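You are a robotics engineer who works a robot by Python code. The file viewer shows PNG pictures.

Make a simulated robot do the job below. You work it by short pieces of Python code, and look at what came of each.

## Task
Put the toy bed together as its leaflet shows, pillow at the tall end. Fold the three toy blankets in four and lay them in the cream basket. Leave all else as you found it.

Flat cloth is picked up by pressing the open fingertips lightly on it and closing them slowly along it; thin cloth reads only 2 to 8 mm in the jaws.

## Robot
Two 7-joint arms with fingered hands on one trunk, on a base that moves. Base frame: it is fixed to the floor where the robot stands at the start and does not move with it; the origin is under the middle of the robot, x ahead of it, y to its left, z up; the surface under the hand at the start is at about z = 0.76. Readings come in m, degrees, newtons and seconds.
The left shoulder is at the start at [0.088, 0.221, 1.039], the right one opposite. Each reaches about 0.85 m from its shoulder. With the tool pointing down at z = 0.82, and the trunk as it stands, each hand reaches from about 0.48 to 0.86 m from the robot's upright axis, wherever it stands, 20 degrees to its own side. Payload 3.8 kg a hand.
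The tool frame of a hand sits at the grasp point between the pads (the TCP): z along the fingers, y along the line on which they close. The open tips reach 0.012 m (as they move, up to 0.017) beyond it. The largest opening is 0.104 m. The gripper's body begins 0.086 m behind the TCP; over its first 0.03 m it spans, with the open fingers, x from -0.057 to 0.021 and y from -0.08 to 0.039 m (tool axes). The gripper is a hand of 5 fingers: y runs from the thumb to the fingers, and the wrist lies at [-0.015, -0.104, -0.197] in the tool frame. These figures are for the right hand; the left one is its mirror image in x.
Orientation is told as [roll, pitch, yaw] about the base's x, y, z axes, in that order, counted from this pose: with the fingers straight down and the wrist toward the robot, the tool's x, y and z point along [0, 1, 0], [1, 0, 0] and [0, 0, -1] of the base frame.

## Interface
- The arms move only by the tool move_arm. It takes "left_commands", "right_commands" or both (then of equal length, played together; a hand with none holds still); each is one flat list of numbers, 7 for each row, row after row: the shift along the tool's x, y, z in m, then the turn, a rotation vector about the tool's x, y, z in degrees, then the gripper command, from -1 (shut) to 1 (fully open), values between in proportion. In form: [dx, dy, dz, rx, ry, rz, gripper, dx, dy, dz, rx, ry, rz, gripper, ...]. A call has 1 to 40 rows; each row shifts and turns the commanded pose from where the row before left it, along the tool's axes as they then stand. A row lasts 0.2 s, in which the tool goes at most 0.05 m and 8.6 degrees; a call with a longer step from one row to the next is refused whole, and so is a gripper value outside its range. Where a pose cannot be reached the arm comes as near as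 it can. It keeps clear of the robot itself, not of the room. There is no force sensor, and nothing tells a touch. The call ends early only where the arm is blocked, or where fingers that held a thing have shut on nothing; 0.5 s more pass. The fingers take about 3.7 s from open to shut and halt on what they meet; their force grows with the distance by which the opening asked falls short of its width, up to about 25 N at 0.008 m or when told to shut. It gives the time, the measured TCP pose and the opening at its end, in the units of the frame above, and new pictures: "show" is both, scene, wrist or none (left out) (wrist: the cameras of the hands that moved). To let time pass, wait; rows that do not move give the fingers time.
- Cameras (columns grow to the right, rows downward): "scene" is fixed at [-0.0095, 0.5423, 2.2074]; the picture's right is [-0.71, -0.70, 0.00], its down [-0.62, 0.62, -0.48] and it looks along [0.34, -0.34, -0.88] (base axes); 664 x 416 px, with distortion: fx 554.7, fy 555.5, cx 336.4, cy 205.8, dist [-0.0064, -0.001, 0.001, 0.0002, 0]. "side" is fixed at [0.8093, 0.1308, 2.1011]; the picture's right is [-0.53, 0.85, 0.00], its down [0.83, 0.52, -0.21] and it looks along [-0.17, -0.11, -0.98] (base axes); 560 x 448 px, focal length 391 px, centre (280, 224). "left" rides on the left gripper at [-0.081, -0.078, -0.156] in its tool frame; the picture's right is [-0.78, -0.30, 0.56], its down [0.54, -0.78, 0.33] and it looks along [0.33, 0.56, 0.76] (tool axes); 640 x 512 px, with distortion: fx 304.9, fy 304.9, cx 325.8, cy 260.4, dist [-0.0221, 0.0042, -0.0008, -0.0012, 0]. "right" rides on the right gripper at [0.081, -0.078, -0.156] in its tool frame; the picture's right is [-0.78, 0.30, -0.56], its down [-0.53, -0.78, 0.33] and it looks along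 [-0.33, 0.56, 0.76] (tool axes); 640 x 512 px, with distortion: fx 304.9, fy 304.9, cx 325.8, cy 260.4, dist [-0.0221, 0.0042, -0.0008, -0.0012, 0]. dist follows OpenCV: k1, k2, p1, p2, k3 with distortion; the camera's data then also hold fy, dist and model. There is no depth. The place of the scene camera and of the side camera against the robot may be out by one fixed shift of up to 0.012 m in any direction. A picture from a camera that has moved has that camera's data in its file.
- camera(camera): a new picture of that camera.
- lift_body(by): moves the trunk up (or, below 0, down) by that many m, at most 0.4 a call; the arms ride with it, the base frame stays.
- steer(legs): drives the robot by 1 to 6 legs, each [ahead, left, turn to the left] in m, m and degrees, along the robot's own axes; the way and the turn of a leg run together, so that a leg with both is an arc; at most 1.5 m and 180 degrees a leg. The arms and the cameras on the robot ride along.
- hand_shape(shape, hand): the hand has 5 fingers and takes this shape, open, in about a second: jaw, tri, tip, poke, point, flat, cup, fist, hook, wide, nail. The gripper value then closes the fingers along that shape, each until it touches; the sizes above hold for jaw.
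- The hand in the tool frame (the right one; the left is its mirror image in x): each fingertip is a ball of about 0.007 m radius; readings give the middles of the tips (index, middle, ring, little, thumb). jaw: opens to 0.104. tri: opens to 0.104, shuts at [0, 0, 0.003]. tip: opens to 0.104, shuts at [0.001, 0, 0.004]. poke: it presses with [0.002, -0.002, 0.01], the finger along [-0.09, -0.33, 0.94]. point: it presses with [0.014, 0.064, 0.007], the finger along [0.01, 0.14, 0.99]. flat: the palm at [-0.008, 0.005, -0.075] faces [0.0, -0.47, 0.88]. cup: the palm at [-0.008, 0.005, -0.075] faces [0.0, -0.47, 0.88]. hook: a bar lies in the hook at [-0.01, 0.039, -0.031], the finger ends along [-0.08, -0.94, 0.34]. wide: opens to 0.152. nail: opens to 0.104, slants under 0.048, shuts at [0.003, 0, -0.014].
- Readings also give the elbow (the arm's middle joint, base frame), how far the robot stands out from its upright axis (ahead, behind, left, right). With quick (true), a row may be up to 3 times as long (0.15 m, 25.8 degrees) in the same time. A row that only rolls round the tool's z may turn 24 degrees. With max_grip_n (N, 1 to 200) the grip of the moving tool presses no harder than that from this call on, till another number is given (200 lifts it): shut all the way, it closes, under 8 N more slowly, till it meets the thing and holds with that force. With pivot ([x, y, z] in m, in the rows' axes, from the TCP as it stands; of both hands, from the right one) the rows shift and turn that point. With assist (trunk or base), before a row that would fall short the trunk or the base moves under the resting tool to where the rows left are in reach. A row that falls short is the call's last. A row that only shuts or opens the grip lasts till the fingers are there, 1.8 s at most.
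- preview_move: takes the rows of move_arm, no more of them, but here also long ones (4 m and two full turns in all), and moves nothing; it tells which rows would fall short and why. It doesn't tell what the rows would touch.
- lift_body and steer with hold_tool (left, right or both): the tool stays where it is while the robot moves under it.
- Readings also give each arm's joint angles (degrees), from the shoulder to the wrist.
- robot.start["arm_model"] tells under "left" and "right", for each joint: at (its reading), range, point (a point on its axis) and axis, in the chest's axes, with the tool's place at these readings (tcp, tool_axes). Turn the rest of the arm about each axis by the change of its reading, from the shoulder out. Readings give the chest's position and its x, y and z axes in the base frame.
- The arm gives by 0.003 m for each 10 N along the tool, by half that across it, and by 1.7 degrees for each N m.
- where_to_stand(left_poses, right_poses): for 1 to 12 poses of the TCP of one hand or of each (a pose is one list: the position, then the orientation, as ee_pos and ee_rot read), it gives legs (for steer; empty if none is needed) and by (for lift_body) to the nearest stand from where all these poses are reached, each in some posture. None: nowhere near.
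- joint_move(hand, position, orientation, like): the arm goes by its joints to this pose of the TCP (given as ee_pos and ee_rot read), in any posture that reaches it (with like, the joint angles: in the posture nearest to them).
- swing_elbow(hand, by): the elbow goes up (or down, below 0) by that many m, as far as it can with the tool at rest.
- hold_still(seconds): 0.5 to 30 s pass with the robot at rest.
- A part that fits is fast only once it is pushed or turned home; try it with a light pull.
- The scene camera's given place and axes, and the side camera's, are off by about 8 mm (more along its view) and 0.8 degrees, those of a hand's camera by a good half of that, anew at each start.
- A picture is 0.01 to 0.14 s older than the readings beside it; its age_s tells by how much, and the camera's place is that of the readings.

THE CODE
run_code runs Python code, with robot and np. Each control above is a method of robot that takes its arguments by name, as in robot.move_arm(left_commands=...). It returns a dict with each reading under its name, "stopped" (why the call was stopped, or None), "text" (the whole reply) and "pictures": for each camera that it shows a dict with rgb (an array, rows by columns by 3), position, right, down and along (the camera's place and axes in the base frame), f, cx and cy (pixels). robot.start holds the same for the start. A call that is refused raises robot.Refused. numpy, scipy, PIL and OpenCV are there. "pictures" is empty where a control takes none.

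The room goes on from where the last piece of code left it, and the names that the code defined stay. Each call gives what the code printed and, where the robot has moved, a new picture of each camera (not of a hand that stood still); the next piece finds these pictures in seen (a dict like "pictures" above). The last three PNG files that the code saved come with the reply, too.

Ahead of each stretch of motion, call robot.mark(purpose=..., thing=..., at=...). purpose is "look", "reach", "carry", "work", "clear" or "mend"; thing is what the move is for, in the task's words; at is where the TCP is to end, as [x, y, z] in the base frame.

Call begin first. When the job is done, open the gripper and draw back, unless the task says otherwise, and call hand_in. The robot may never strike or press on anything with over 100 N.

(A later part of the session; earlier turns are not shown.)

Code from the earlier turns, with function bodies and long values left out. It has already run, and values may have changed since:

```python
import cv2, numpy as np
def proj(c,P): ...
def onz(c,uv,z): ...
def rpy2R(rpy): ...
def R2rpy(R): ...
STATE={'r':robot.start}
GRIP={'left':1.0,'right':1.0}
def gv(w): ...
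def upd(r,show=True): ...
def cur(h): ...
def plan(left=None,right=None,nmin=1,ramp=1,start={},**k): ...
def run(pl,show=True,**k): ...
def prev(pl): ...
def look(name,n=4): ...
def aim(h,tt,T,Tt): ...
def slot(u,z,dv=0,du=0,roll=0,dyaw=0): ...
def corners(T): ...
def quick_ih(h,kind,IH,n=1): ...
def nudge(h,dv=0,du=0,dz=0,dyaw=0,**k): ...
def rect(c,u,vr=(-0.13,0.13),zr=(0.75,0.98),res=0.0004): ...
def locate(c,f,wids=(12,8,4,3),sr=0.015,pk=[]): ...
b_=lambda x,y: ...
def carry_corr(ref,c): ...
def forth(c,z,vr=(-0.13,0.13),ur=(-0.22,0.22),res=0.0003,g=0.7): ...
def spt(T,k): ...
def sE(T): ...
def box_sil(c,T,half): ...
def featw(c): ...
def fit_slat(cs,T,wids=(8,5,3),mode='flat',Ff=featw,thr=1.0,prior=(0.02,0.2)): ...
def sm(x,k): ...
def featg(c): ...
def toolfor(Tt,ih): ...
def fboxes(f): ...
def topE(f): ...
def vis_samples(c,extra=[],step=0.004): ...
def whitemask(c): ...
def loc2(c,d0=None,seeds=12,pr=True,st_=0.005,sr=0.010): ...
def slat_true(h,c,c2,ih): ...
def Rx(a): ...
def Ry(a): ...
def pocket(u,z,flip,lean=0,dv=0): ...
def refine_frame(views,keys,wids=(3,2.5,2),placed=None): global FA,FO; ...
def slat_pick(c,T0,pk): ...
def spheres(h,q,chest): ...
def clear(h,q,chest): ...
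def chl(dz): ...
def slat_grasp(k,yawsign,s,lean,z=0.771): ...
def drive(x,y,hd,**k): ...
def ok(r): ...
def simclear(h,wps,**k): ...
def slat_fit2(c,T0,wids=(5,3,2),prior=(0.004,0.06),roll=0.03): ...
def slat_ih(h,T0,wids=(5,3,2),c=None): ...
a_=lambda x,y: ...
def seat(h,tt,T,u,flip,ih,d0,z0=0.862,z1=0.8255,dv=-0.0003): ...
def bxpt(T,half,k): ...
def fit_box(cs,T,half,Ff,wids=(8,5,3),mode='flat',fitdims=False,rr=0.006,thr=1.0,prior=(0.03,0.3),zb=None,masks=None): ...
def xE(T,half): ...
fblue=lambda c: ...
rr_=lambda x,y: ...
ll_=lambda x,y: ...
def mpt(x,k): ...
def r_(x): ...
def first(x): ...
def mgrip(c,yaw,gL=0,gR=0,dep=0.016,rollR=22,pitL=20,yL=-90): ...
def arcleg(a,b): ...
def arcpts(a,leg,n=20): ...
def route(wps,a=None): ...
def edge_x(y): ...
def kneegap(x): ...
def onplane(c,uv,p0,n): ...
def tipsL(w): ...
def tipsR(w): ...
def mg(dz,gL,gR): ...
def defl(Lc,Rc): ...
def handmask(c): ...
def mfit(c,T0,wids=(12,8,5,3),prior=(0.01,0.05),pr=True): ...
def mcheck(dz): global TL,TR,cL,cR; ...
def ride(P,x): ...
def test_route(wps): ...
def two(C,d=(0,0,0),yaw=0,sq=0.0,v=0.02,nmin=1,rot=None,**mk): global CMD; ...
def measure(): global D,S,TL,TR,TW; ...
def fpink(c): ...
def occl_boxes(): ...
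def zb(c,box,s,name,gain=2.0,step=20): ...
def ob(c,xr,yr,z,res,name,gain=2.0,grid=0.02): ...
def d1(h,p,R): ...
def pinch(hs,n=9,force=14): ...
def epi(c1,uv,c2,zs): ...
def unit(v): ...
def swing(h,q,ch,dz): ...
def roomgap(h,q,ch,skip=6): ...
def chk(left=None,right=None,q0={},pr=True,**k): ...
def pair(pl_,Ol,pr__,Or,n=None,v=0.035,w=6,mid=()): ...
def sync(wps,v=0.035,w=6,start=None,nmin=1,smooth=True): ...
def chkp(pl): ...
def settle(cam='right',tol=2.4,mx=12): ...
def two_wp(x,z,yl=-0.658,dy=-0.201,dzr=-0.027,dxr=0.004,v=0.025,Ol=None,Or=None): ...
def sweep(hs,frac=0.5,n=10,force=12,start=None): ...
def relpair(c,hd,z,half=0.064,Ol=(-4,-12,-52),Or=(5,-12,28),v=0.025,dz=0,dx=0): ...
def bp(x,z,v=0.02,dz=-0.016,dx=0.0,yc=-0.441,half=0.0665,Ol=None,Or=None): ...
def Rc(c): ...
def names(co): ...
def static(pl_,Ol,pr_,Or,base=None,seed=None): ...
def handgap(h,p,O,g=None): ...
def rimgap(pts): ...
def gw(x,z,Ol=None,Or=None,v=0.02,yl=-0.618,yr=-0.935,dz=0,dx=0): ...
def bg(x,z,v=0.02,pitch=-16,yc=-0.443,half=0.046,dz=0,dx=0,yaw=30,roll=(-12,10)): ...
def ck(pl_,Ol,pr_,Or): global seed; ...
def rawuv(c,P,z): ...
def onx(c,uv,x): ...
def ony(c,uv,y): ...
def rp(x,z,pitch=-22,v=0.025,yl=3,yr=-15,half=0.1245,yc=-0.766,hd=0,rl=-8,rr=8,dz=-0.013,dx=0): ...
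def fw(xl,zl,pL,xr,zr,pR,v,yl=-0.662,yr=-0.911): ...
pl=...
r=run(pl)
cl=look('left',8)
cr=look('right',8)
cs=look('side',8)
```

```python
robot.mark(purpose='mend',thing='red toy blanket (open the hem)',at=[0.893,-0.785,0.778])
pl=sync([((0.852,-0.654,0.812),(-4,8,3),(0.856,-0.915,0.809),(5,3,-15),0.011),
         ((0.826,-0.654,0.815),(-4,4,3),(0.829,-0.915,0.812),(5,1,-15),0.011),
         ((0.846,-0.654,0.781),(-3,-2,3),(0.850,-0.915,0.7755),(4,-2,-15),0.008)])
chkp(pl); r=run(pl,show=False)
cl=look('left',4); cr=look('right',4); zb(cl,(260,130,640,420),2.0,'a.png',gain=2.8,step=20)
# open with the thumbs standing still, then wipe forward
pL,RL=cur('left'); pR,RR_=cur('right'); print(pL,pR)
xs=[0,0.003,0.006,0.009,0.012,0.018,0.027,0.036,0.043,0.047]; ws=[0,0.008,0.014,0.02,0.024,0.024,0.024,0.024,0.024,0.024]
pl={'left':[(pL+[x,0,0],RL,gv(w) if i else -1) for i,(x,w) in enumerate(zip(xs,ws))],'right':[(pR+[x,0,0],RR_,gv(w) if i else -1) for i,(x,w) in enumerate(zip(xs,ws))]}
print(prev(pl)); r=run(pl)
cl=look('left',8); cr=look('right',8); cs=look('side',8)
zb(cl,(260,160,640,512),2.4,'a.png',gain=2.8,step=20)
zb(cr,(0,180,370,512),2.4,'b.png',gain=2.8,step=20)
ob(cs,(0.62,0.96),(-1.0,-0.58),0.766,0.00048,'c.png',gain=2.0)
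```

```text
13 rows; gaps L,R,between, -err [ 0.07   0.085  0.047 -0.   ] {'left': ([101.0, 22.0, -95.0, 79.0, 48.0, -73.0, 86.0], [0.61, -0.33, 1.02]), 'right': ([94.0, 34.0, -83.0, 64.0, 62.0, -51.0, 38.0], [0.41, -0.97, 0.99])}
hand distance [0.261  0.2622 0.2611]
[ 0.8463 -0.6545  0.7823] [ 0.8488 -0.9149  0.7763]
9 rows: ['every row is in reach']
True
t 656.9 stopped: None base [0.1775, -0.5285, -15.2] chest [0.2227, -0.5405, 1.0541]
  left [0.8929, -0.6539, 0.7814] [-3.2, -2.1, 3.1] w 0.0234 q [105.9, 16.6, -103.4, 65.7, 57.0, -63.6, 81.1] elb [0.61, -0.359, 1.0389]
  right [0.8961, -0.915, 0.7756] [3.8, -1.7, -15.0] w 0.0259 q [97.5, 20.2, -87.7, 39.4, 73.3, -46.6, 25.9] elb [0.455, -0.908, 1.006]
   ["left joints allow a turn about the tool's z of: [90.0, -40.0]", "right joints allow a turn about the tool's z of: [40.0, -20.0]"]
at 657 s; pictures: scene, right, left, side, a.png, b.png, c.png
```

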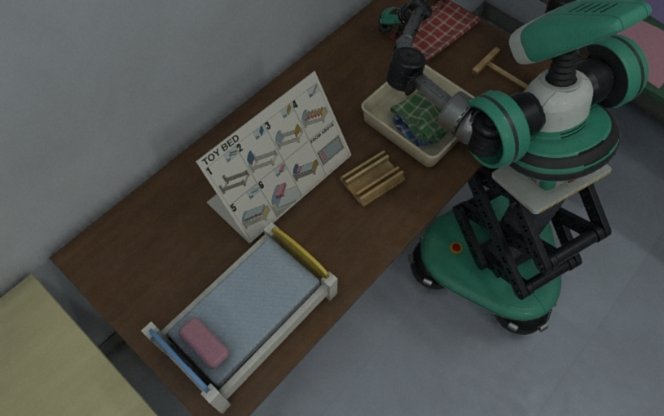

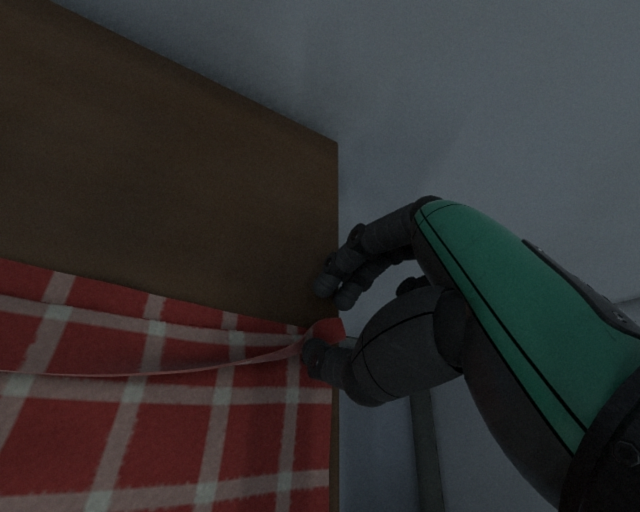

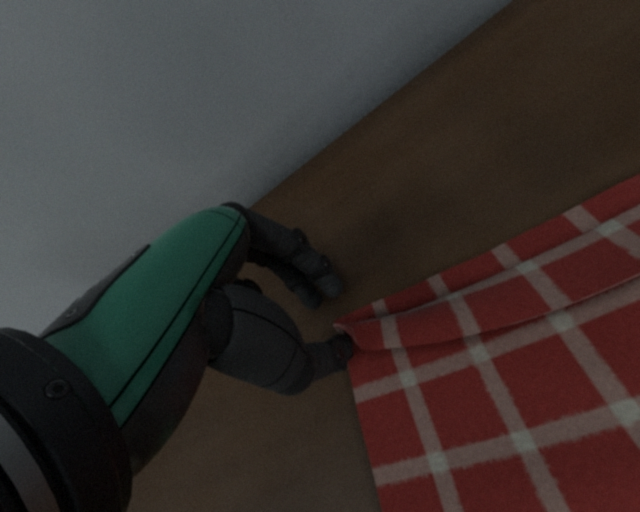

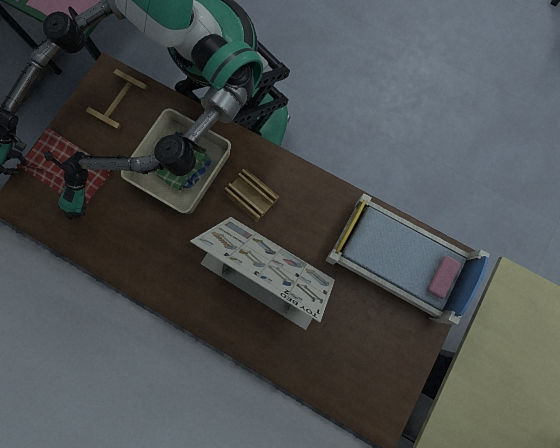

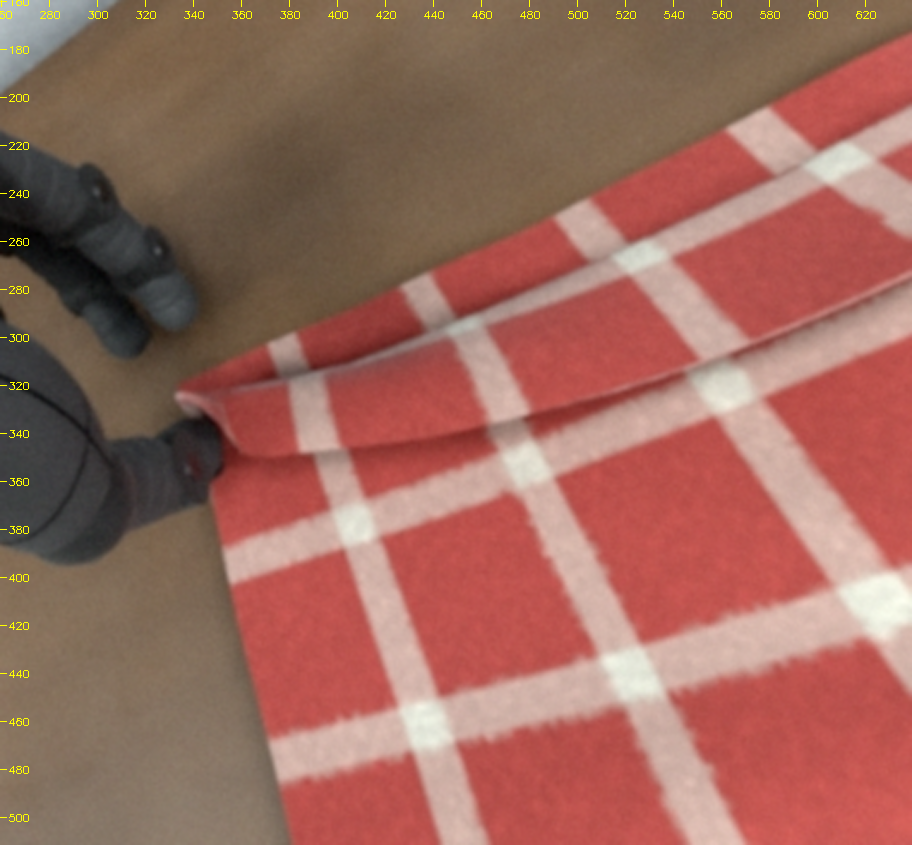

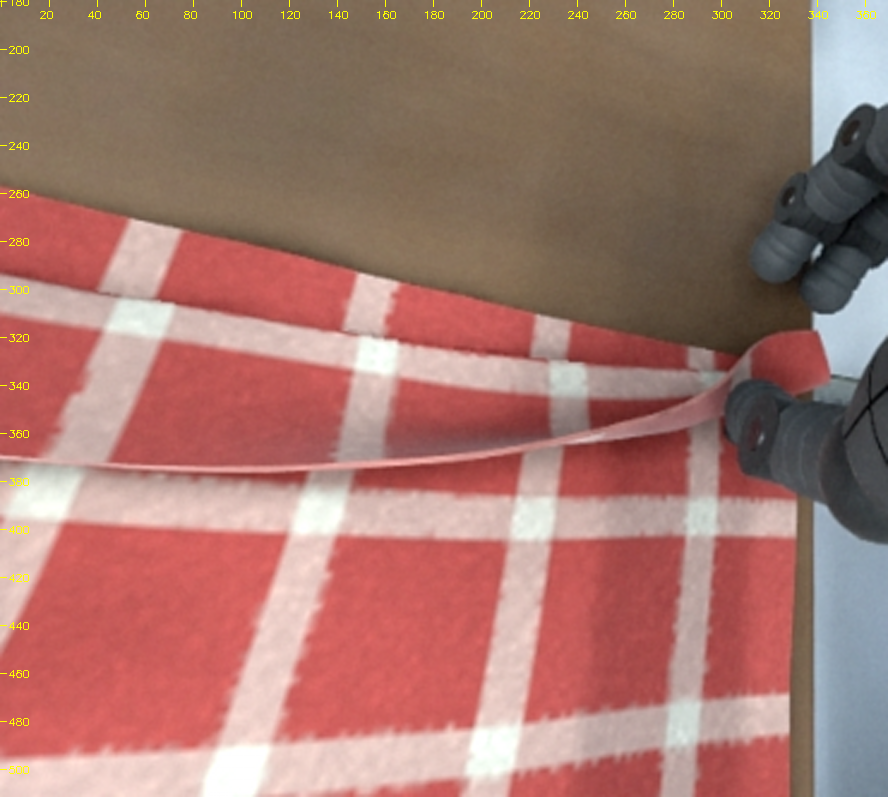

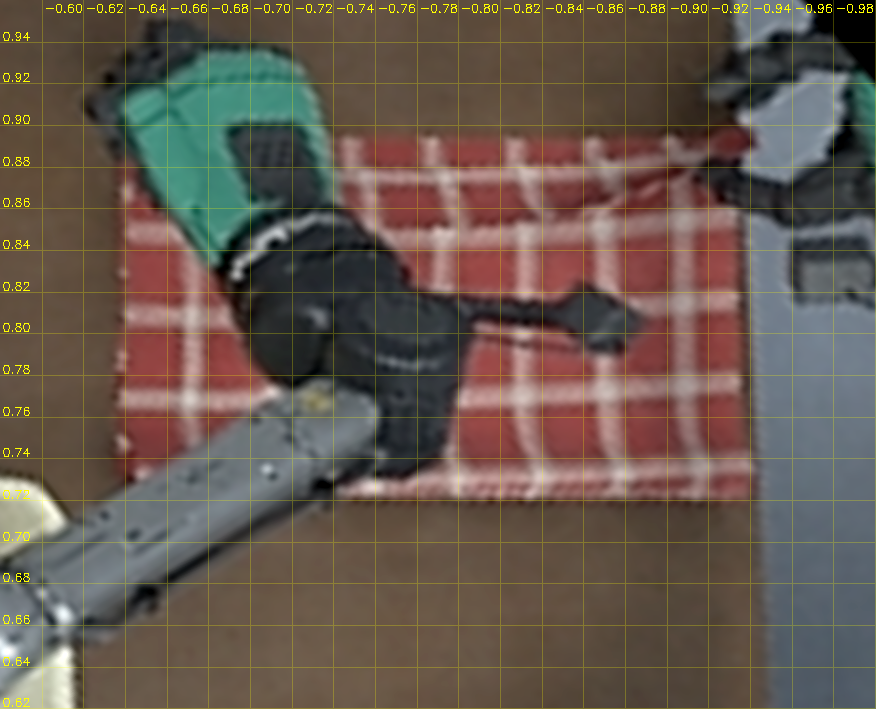

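```python
g=gv(0.044)
pl=plan(left=[((0.886,-0.632,0.788),(-3,-2,0),GRIP['left'],0.012),((0.872,-0.622,0.825),(-2,-3,-30),g,0.025),((0.862,-0.648,0.815),(0,-3,-86),g,0.02)],
        right=[((0.882,-0.917,0.79),(4,-2,-15),GRIP['right'],0.012),((0.85,-0.90,0.85),(4,-3,-25),g,0.03),((0.72,-0.79,0.885),(4,-2,-66),g,0.03)])
chkp(pl); print(prev(pl))
robot.mark(purpose='reach',thing='red toy blanket (far corner of the left end)',at=[0.862,-0.655,0.7725])
r=run(pl)
cl=look('left',8); cr=look('right',8); cs=look('side',8)
ob(cl,(0.68,0.93),(-0.80,-0.58),0.766,0.00028,'a.png',gain=2.4,grid=0.01)
zb(cl,(200,160,560,512),2.5,'b.png',gain=2.8,step=20)
ob(cs,(0.62,0.96),(-1.0,-0.58),0.766,0.00048,'c.png',gain=2.0)
p,Rm=cur('left'); ft=np.array(STATE['r']['left_fingertips'])[[0,1,4]]@Rm.T+p; print(ft.round(4).tolist(), proj(cl,ft).round(0).tolist())
```

```text
15 rows; gaps L,R,between, -err [ 0.087  0.085  0.047 -0.   ] {'left': ([94.0, 21.0, -73.0, 50.0, 103.0, -65.0, -50.0], [0.61, -0.33, 1.0]), 'right': ([115.0, 29.0, -96.0, 98.0, 62.0, -103.0, 117.0], [0.43, -0.95, 1.09])}
hand distance [0.2127 0.2844 0.2127]
15 rows: ['every row is in reach']
True
t 660.4 stopped: None base [0.1775, -0.5285, -15.2] chest [0.2236, -0.5408, 1.0527]
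  left [0.8623, -0.6477, 0.8148] [-0.3, -3.1, -85.8] w 0.0425 q [98.1, 22.2, -81.0, 50.6, 110.6, -62.3, -50.2] elb [0.61, -0.33, 1.0099]
  right [0.7195, -0.7909, 0.8855] [4.1, -2.2, -65.6] w 0.0443 q [112.9, 29.6, -92.8, 98.6, 59.6, -104.9, 115.7] elb [0.429, -0.9481, 1.0751]
   ["left joints allow a turn about the tool's z of: [20.0, -150.0]", "right joints allow a turn about the tool's z of: [80.0, -250.0]"]
[[0.8558, -0.6778, 0.8128], [0.873, -0.6767, 0.8122], [0.8593, -0.6188, 0.8103]] [[330.0, 264.0], [311.0, 277.0], [350.0, 350.0]]
at 660 s; pictures: scene, right, left, side, a.png, b.png, c.png
```

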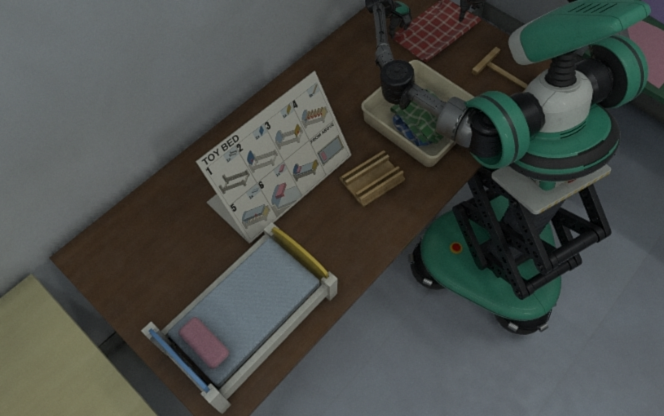

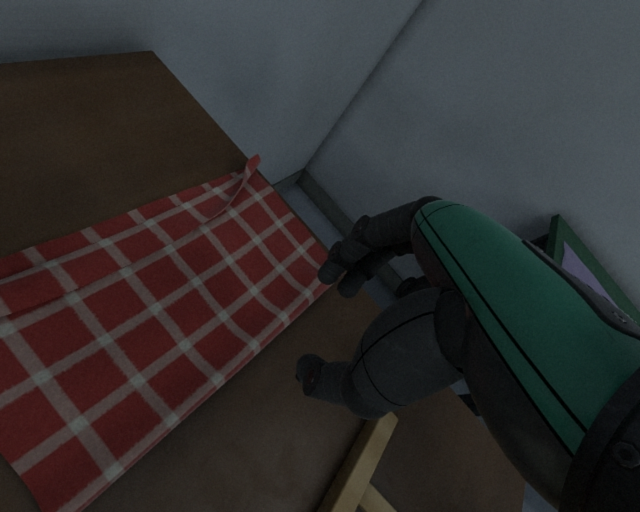

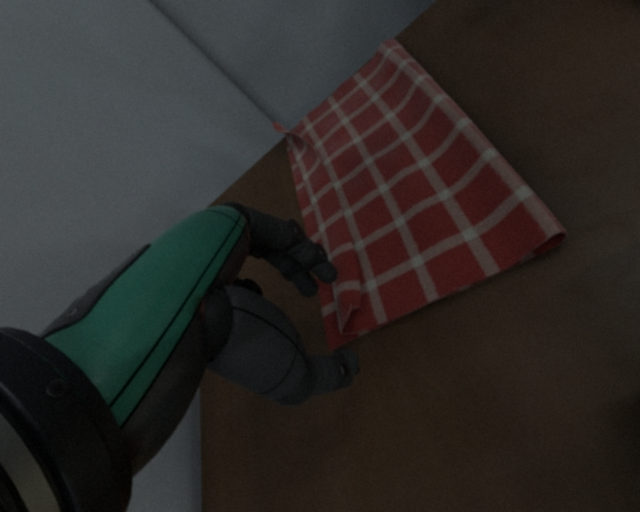

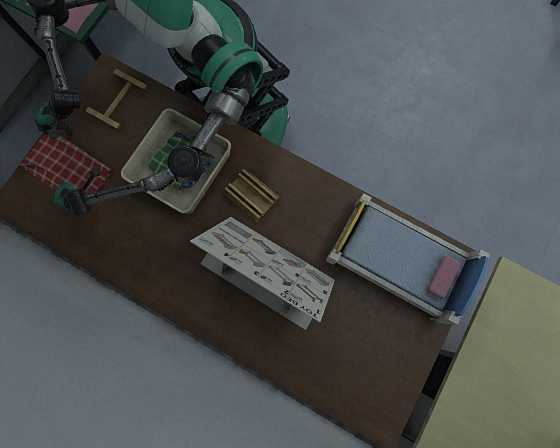

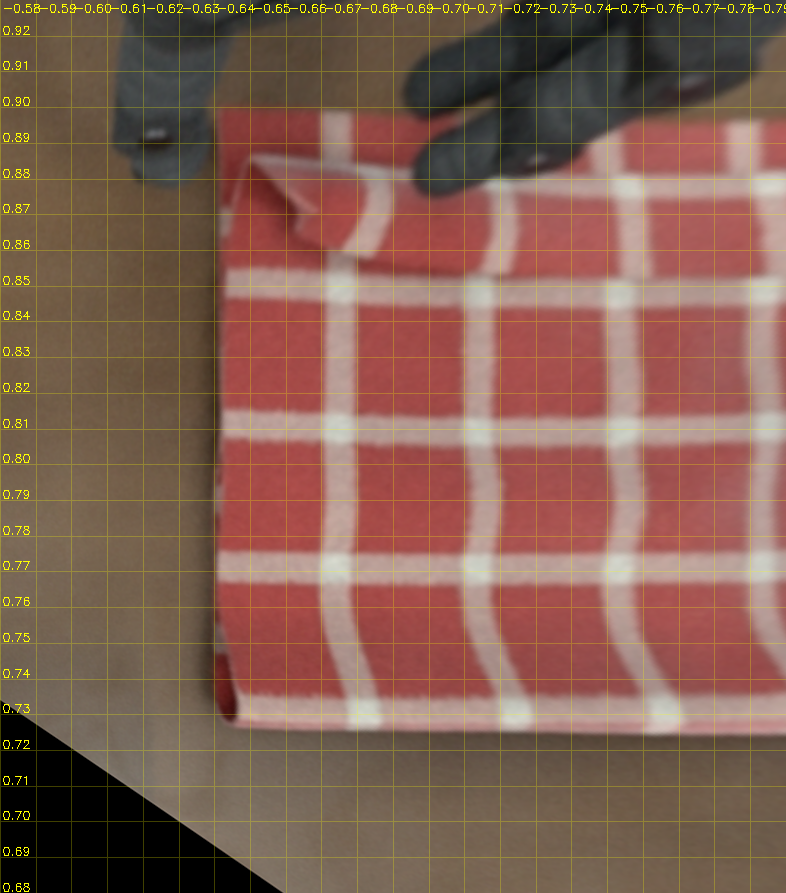

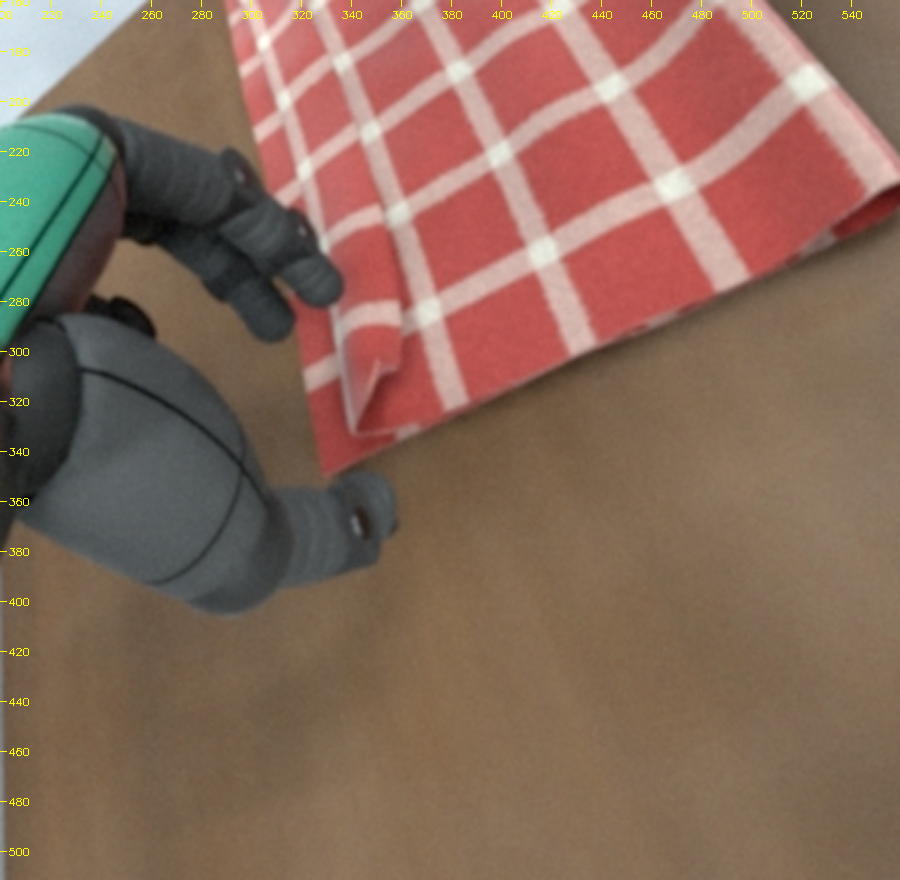

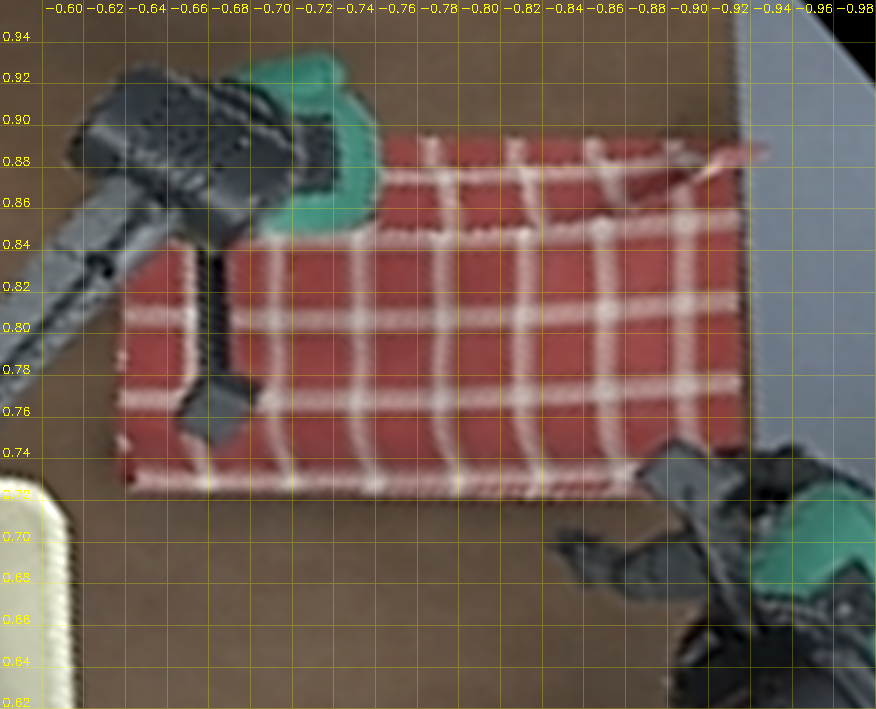

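```python
def sweep2(h,frac=0.42,n=10,force=12,dz=0.0):
    p,Rm=cur(h); w=(GRIP[h]+1)/2*0.104; d=Rm[:,1].copy(); d[2]=0; d/=np.linalg.norm(d)
    gs=np.linspace(GRIP[h],-1,n+1); L=[(p+d*w*frac*i/n+[0,0,dz*i/n],Rm,float(gs[i])) for i in range(n+1)]; L.append(L[-1])
    return run({h:L},show=False,max_grip_n=force)
pl=plan(left=[((0.866,-0.654,0.79),(0,-6,-88),g,0.014),((0.866,-0.654,0.7735),(0,-6,-88),g,0.006)])
r=run(pl,show=False); print(r['left_ee_pos'])
cl=look('left',4); zb(cl,(240,200,460,420),4,'a.png',gain=3,step=20)
r=sweep2('left',0.38,n=10,dz=-0.002); upd(r); print(r['left_fingertips'])
cl=look('left',8); zb(cl,(240,200,460,420),4,'b.png',gain=3,step=20)
```

```text
[0.8665, -0.6536, 0.7766]
t 664.8 stopped: None base [0.1775, -0.5285, -15.2] chest [0.2229, -0.5405, 1.0533]
  left [0.8667, -0.6698, 0.7739] [0.2, -6.0, -88.0] w 0.0079 q [93.9, 16.1, -80.2, 40.7, 114.0, -59.7, -60.2] elb [0.6061, -0.36, 0.9901]
  right [0.7192, -0.791, 0.8855] [4.2, -2.2, -65.6] w 0.0443 q [112.8, 29.6, -92.9, 98.6, 59.5, -104.8, 115.7] elb [0.428, -0.948, 1.0751]
   ["left joints allow a turn about the tool's z of: [10.0, -140.0]"]
[[-0.0073, 0.0089, 0.003], [0.0091, 0.0073, 0.0019], [0.0248, -0.0048, -0.0656], [0.037, -0.0059, -0.0696], [-0.0012, -0.0047, -0.0006]]
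at 665 s; pictures: scene, left, side, a.png, b.png
```

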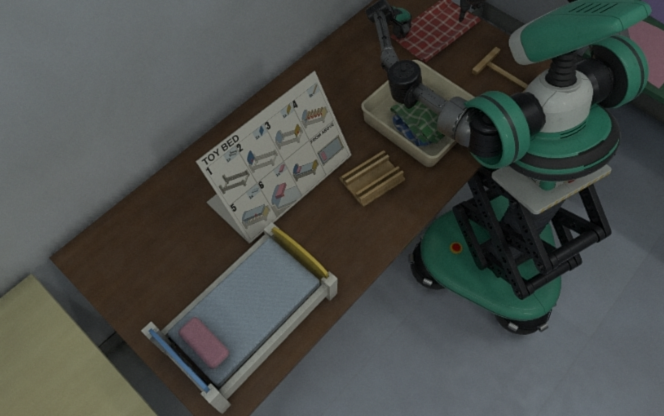

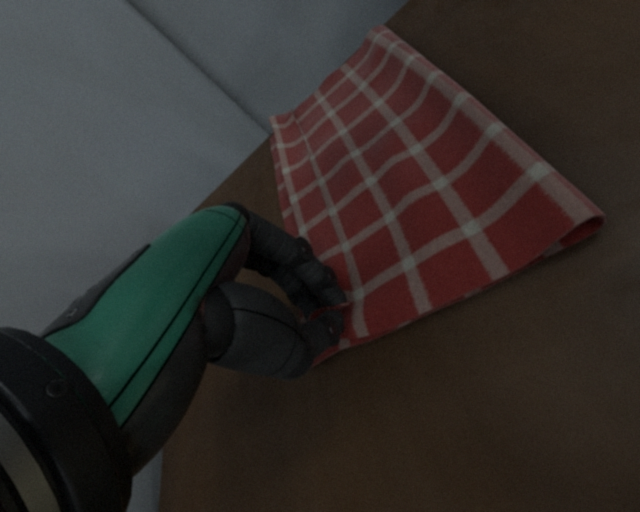

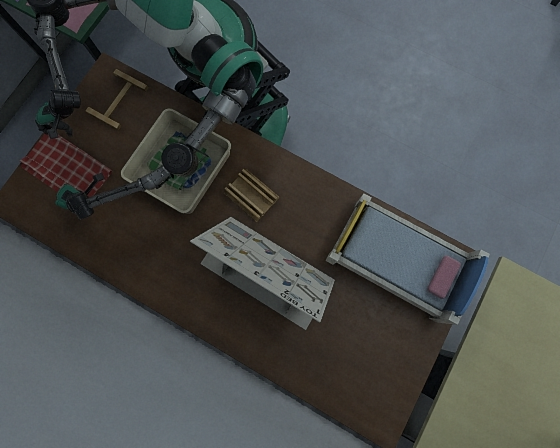

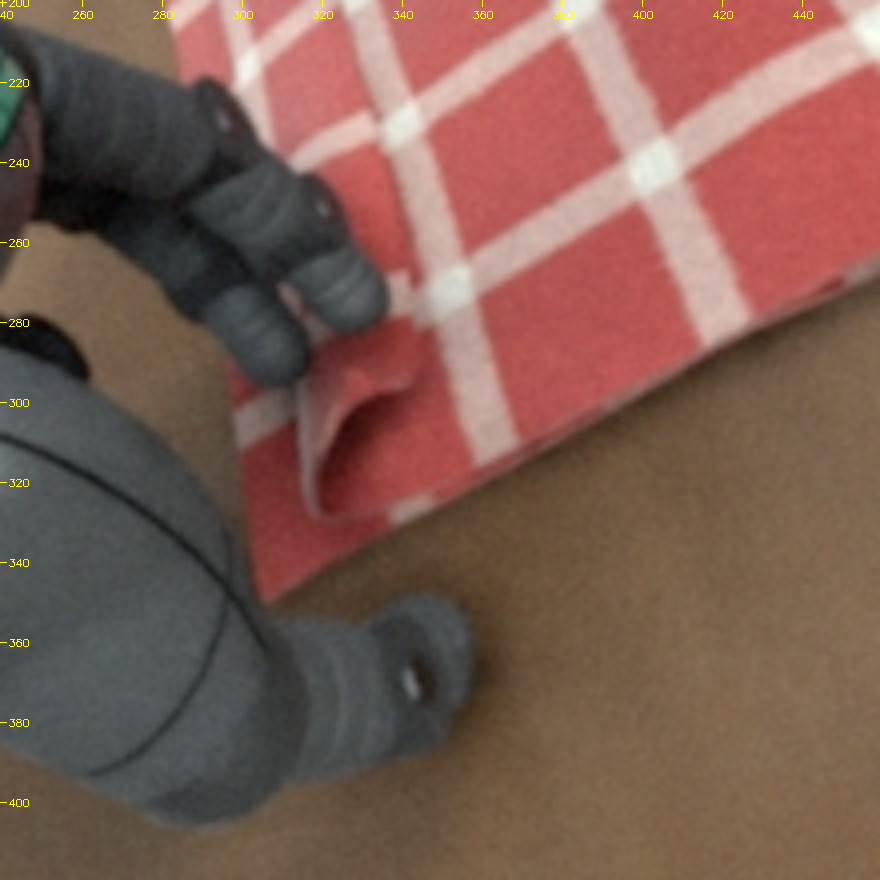

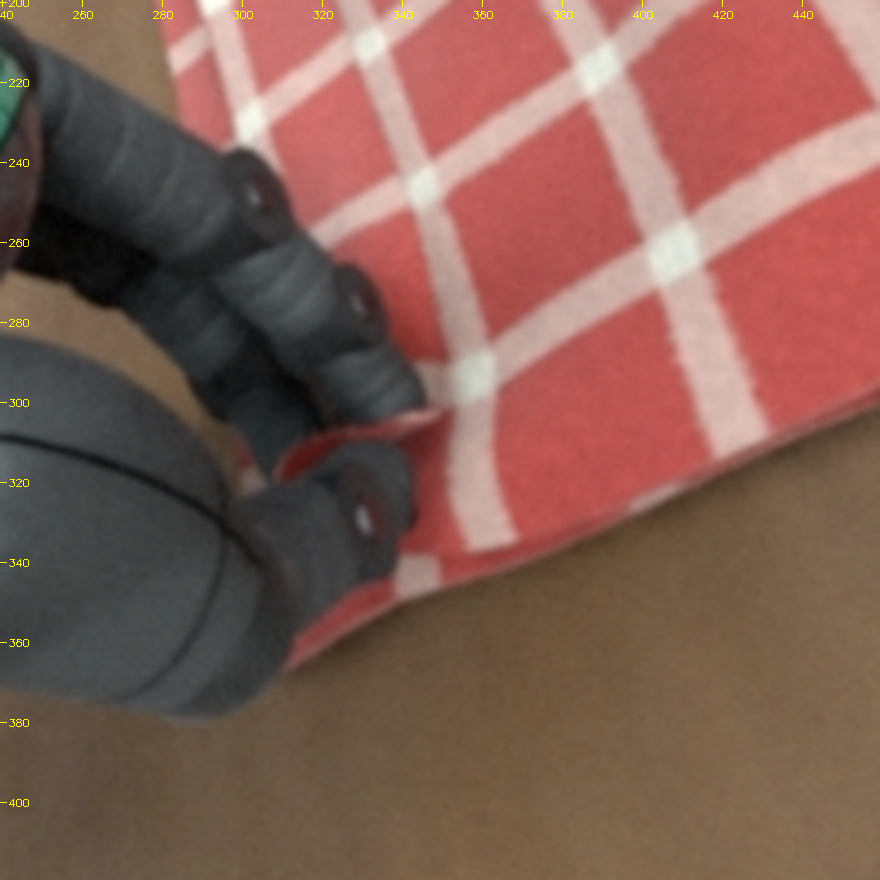

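```python
robot.mark(purpose='mend',thing='red toy blanket (far corner of the left end)',at=[0.866,-0.652,0.772])
g=gv(0.044)
pl=plan(left=[((0.866,-0.665,0.783),(0,-8,-88),gv(0.02),0.005),((0.864,-0.653,0.786),(0,-12,-88),g,0.0025),((0.864,-0.653,0.772),(0,-12,-88),g,0.004)])
r=run(pl)
def tips(h):
    p,Rm=cur(h); f=np.array(STATE['r'][h+'_fingertips'])[[0,1,4]]; return f.round(4).tolist(),(f@Rm.T+p).round(4).tolist()
print(tips('left'))
cl=look('left',8); zb(cl,(240,200,460,420),4,'a.png',gain=3,step=20)
```

```text
t 667.6 stopped: None base [0.1775, -0.5285, -15.2] chest [0.2211, -0.5401, 1.0536]
  left [0.8641, -0.6526, 0.7794] [0.2, -11.3, -87.9] w 0.0446 q [90.7, 22.5, -76.2, 47.9, 115.9, -57.8, -62.2] elb [0.604, -0.3261, 0.978]
  right [0.7183, -0.7908, 0.886] [4.2, -2.2, -65.6] w 0.0443 q [112.7, 29.6, -92.9, 98.5, 59.5, -104.7, 115.7] elb [0.429, -0.948, 1.075]
   ["left joints allow a turn about the tool's z of: [10.0, -30.0]"]
([[-0.0082, 0.0296, 0.0044], [0.0087, 0.0289, 0.0042], [0.0, -0.0288, 0.0024]], [[0.857, -0.6828, 0.7809], [0.8739, -0.6814, 0.781], [0.8631, -0.6248, 0.7714]])
at 668 s; pictures: scene, left, side, a.png
```

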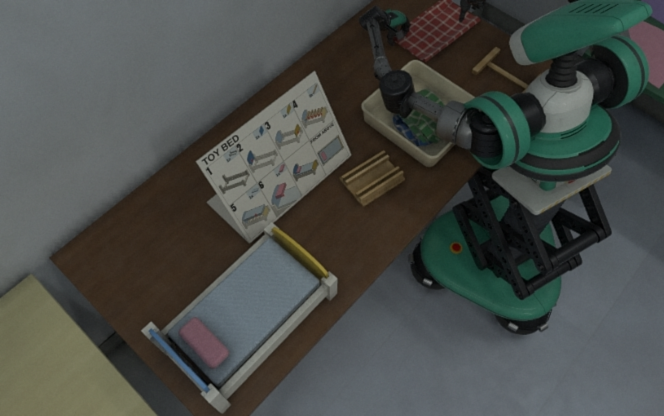

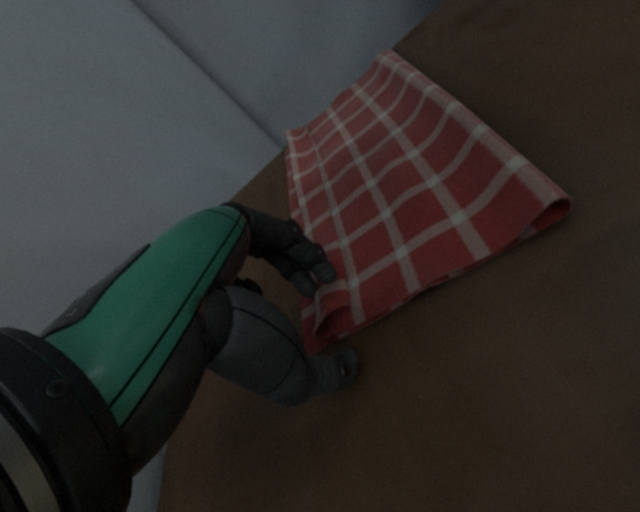

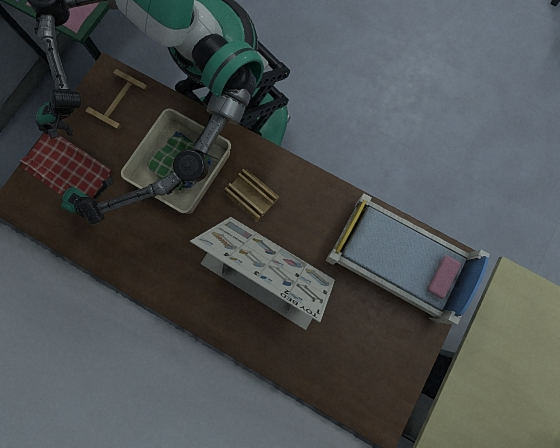

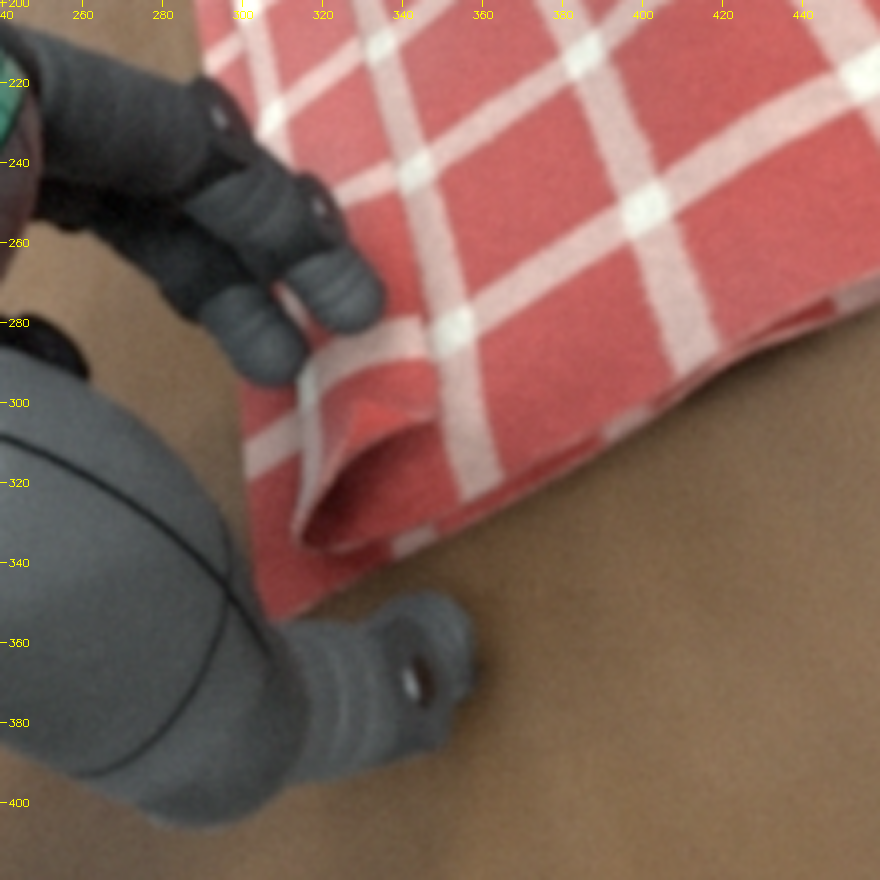

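```python
cl=look('left',16)
zb(cl,(285,265,405,375),8,'a.png',gain=3.2,step=10)
ob(cl,(0.70,0.93),(-0.74,-0.58),0.766,0.00024,'b.png',gain=2.6,grid=0.01)
cc=look('scene',12); zb(cc,(385,5,465,70),11,'c.png',gain=2.4,step=10)
```

```text
at 668 s; pictures: a.png, b.png, c.png
```

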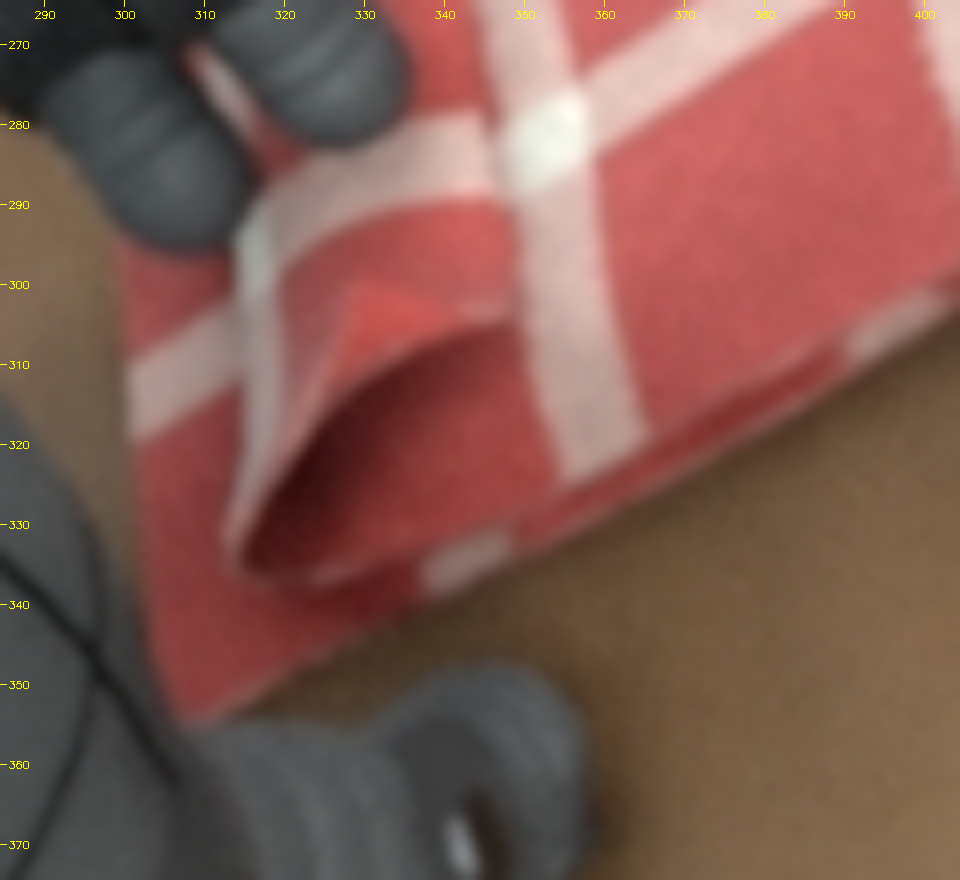

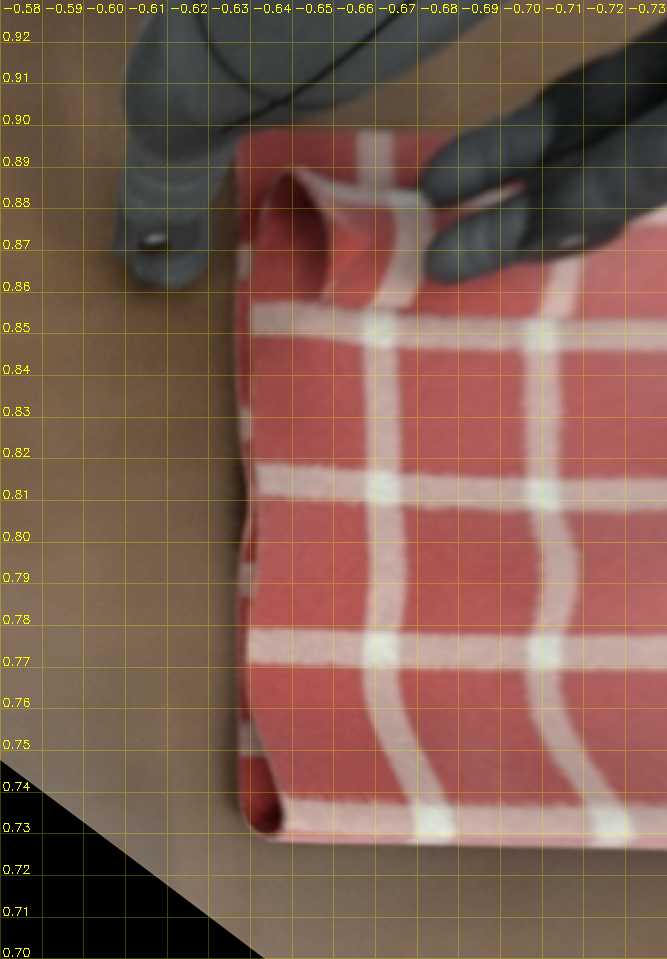

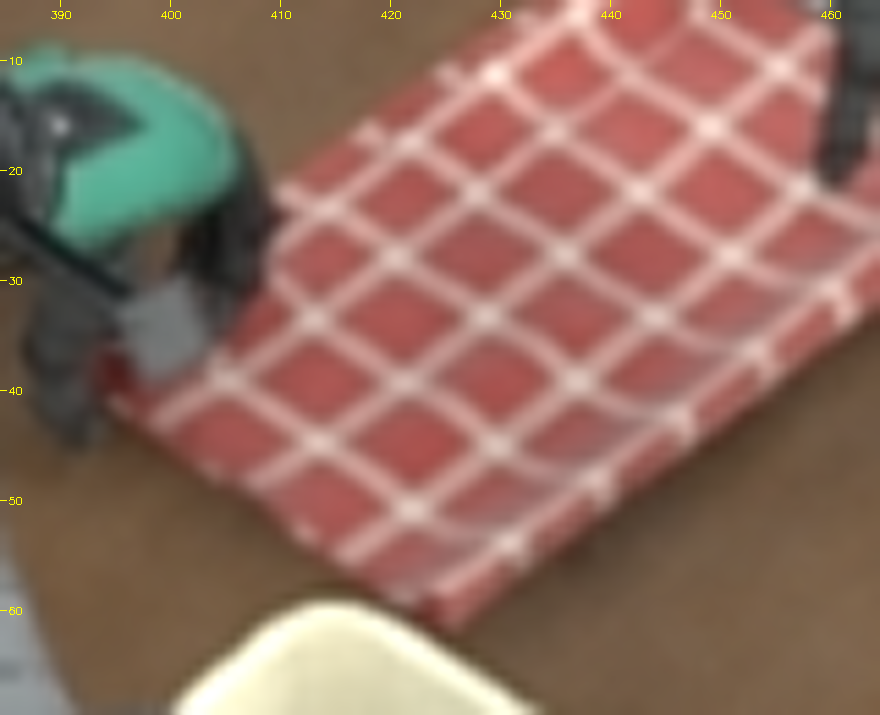

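```python
def gather(h,pf,yaw,zt,w0=0.044,slide=0.08,n=14,roll=0,dzf=0.002,force=12,pmax=12):
    """rows that keep the thumb's centre at height zt and the fingers near pf while closing"""
    L=[]; d=np.array([np.cos(np.radians(yaw)),np.sin(np.radians(yaw)),0])
    for i in range(n+1):
        w=w0*(1-i/n); ww=max(w,0.005); z_t=np.interp(ww,[0.005,0.02],[0.0005,0.0026]); pit=min(pmax,np.degrees(np.arcsin((dzf+0.004-z_t)/(ww+0.0136))))
        Rm=rpy2R([roll,-pit,yaw]); f=Rm@[0,ww/2+0.007,0.004]; t=Rm@[0,-ww/2-0.0066,z_t]
        p=np.r_[pf,0]-d*slide*(w0-w)-f; p[2]=zt-t[2]; L.append((p,Rm,gv(w) if i<n else -1))
    L.append(L[-1]); return L
L=gather('left',(0.886,-0.683),-90,0.7694)
print([ (l[0].round(4).tolist(),round(R2rpy(l[1])[1],1)) for l in L[::3]])
pl=plan(left=[((0.866,-0.653,0.789),(0,-9,-88),g,0.008),((0.885,-0.654,0.788),(0,-5,-90),g,0.008),(L[0][0],L[0][1],g,0.005)])
chkp(pl); print(prev(pl))
r=run(pl); print(tips('left'))
cl=look('left',8); zb(cl,(260,230,420,390),6,'a.png',gain=3.2,step=10)
```

```text
[([0.886, -0.6538, 0.7737], np.float64(-3.4)), ([0.886, -0.6577, 0.7737], np.float64(-4.0)), ([0.886, -0.6616, 0.7737], np.float64(-5.0)), ([0.886, -0.6655, 0.7734], np.float64(-7.8)), ([0.886, -0.6692, 0.7721], np.float64(-12.0)), ([0.886, -0.6694, 0.7718], np.float64(-12.0))]
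8 rows; gaps L,R,between, -err [ 0.065  0.195  0.124 -0.001] {'left': ([96.0, 2.0, -67.0, 11.0, 105.0, -71.0, -75.0], [0.59, -0.43, 1.01])}
8 rows: ['every row is in reach']
True
t 669.7 stopped: None base [0.1774, -0.5285, -15.2] chest [0.2208, -0.5404, 1.0526]
  left [0.8841, -0.6552, 0.7741] [-0.1, -3.4, -90.2] w 0.0457 q [97.1, 0.9, -76.1, 9.4, 114.4, -70.5, -75.7] elb [0.5921, -0.436, 1.006]
  right [0.7176, -0.7909, 0.8865] [4.3, -2.3, -65.6] w 0.0443 q [112.8, 29.6, -92.8, 98.6, 59.5, -104.8, 115.7] elb [0.429, -0.948, 1.075]
   ["left joints allow a turn about the tool's z of: [0.0, 0.0]"]
([[-0.0082, 0.0296, 0.0044], [0.0087, 0.0289, 0.0042], [-0.0019, -0.0306, 0.003]], [[0.8758, -0.685, 0.7715], [0.8927, -0.6843, 0.7716], [0.8823, -0.6248, 0.7693]])
at 670 s; pictures: scene, left, side, a.png
```

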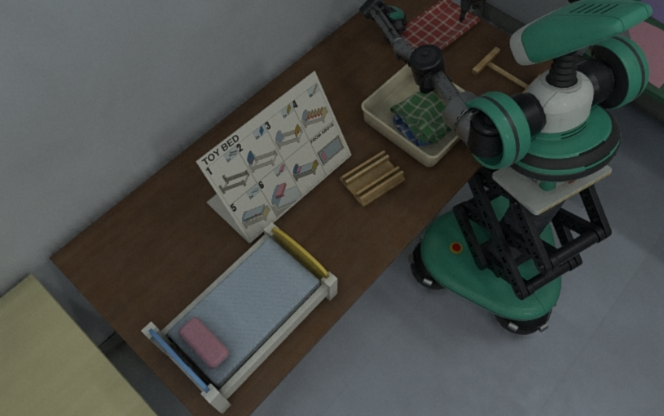

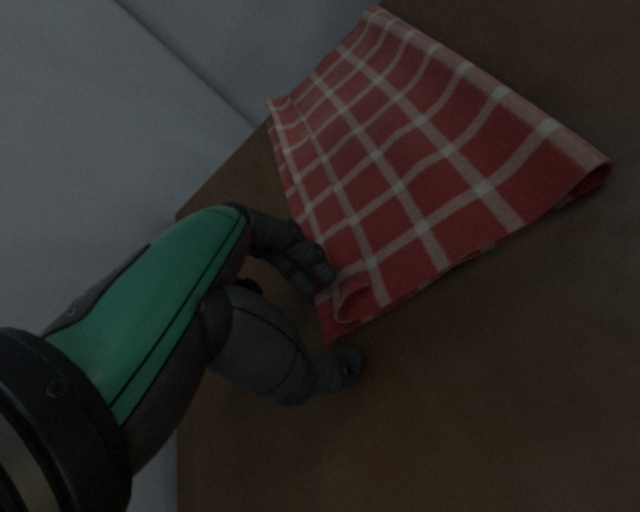

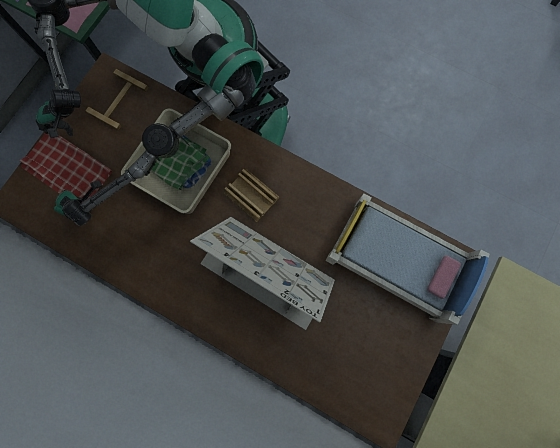

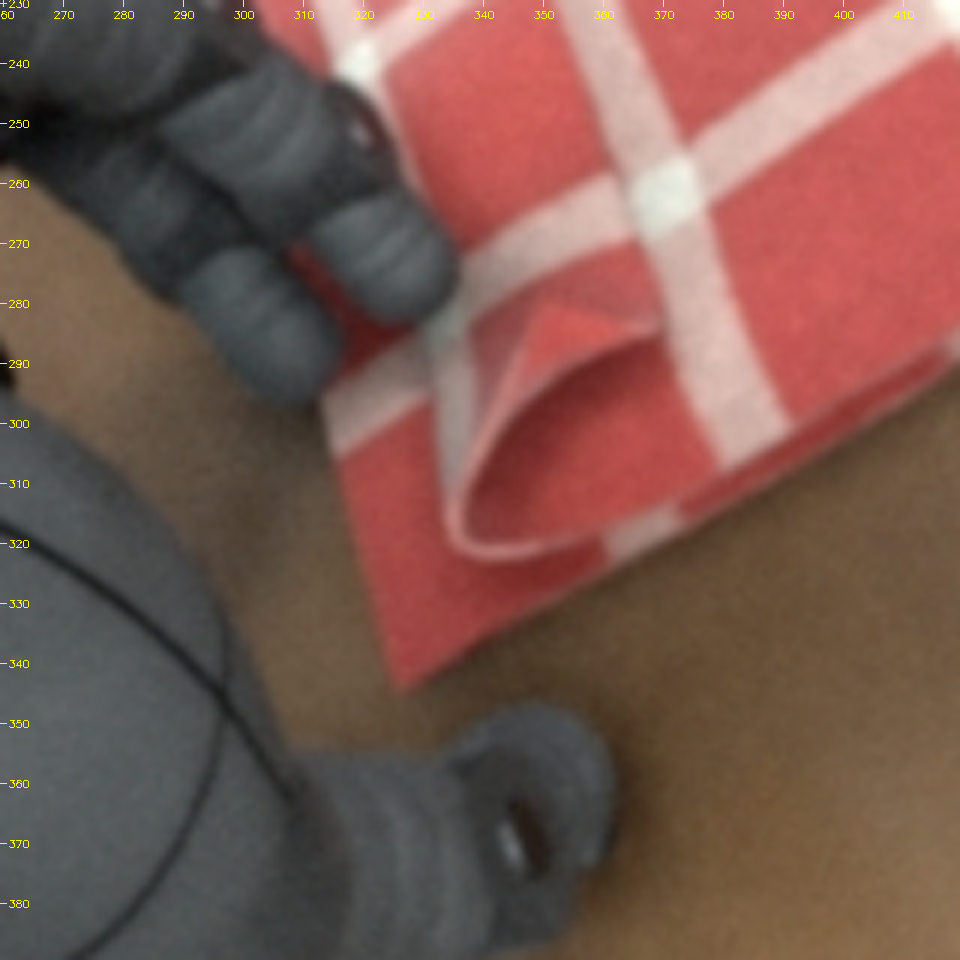

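```python
L=gather('left',(0.884,-0.6845),-90,0.7696,slide=0.14,dzf=0.0025)
p,Rm=cur('left'); off=L[0][0]-p; print(off)
pl={'left':[(p,Rm,GRIP['left'])]+L[1:9]}
print(prev({'left':[(p,Rm,GRIP['left'])]+L[1:]}))
r=run(pl,max_grip_n=12); print(tips('left'))
cl=look('left',8); zb(cl,(260,230,420,390),6,'a.png',gain=3.2,step=10)
```

```text
[-1.00000000e-04 -9.57170949e-05  3.04917432e-05]
15 rows: ['every row is in reach']
True
t 671.9 stopped: None base [0.1775, -0.5285, -15.2] chest [0.2215, -0.5402, 1.0532]
  left [0.8856, -0.6638, 0.7725] [0.2, -7.7, -90.1] w 0.0158 q [95.5, 4.5, -77.3, 15.4, 119.3, -67.4, -75.9] elb [0.596, -0.4191, 0.9981]
  right [0.7183, -0.7908, 0.8867] [4.2, -2.3, -65.6] w 0.0443 q [112.8, 29.6, -92.8, 98.6, 59.5, -104.8, 115.7] elb [0.429, -0.948, 1.075]
   ["left joints allow a turn about the tool's z of: [0.0, -140.0]"]
([[-0.008, 0.0124, 0.003], [0.0093, 0.0131, 0.0029], [-0.0012, -0.0091, 0.0013]], [[0.8776, -0.6765, 0.7712], [0.8949, -0.6772, 0.7714], [0.8844, -0.655, 0.77]])
at 672 s; pictures: scene, left, side, a.png
```

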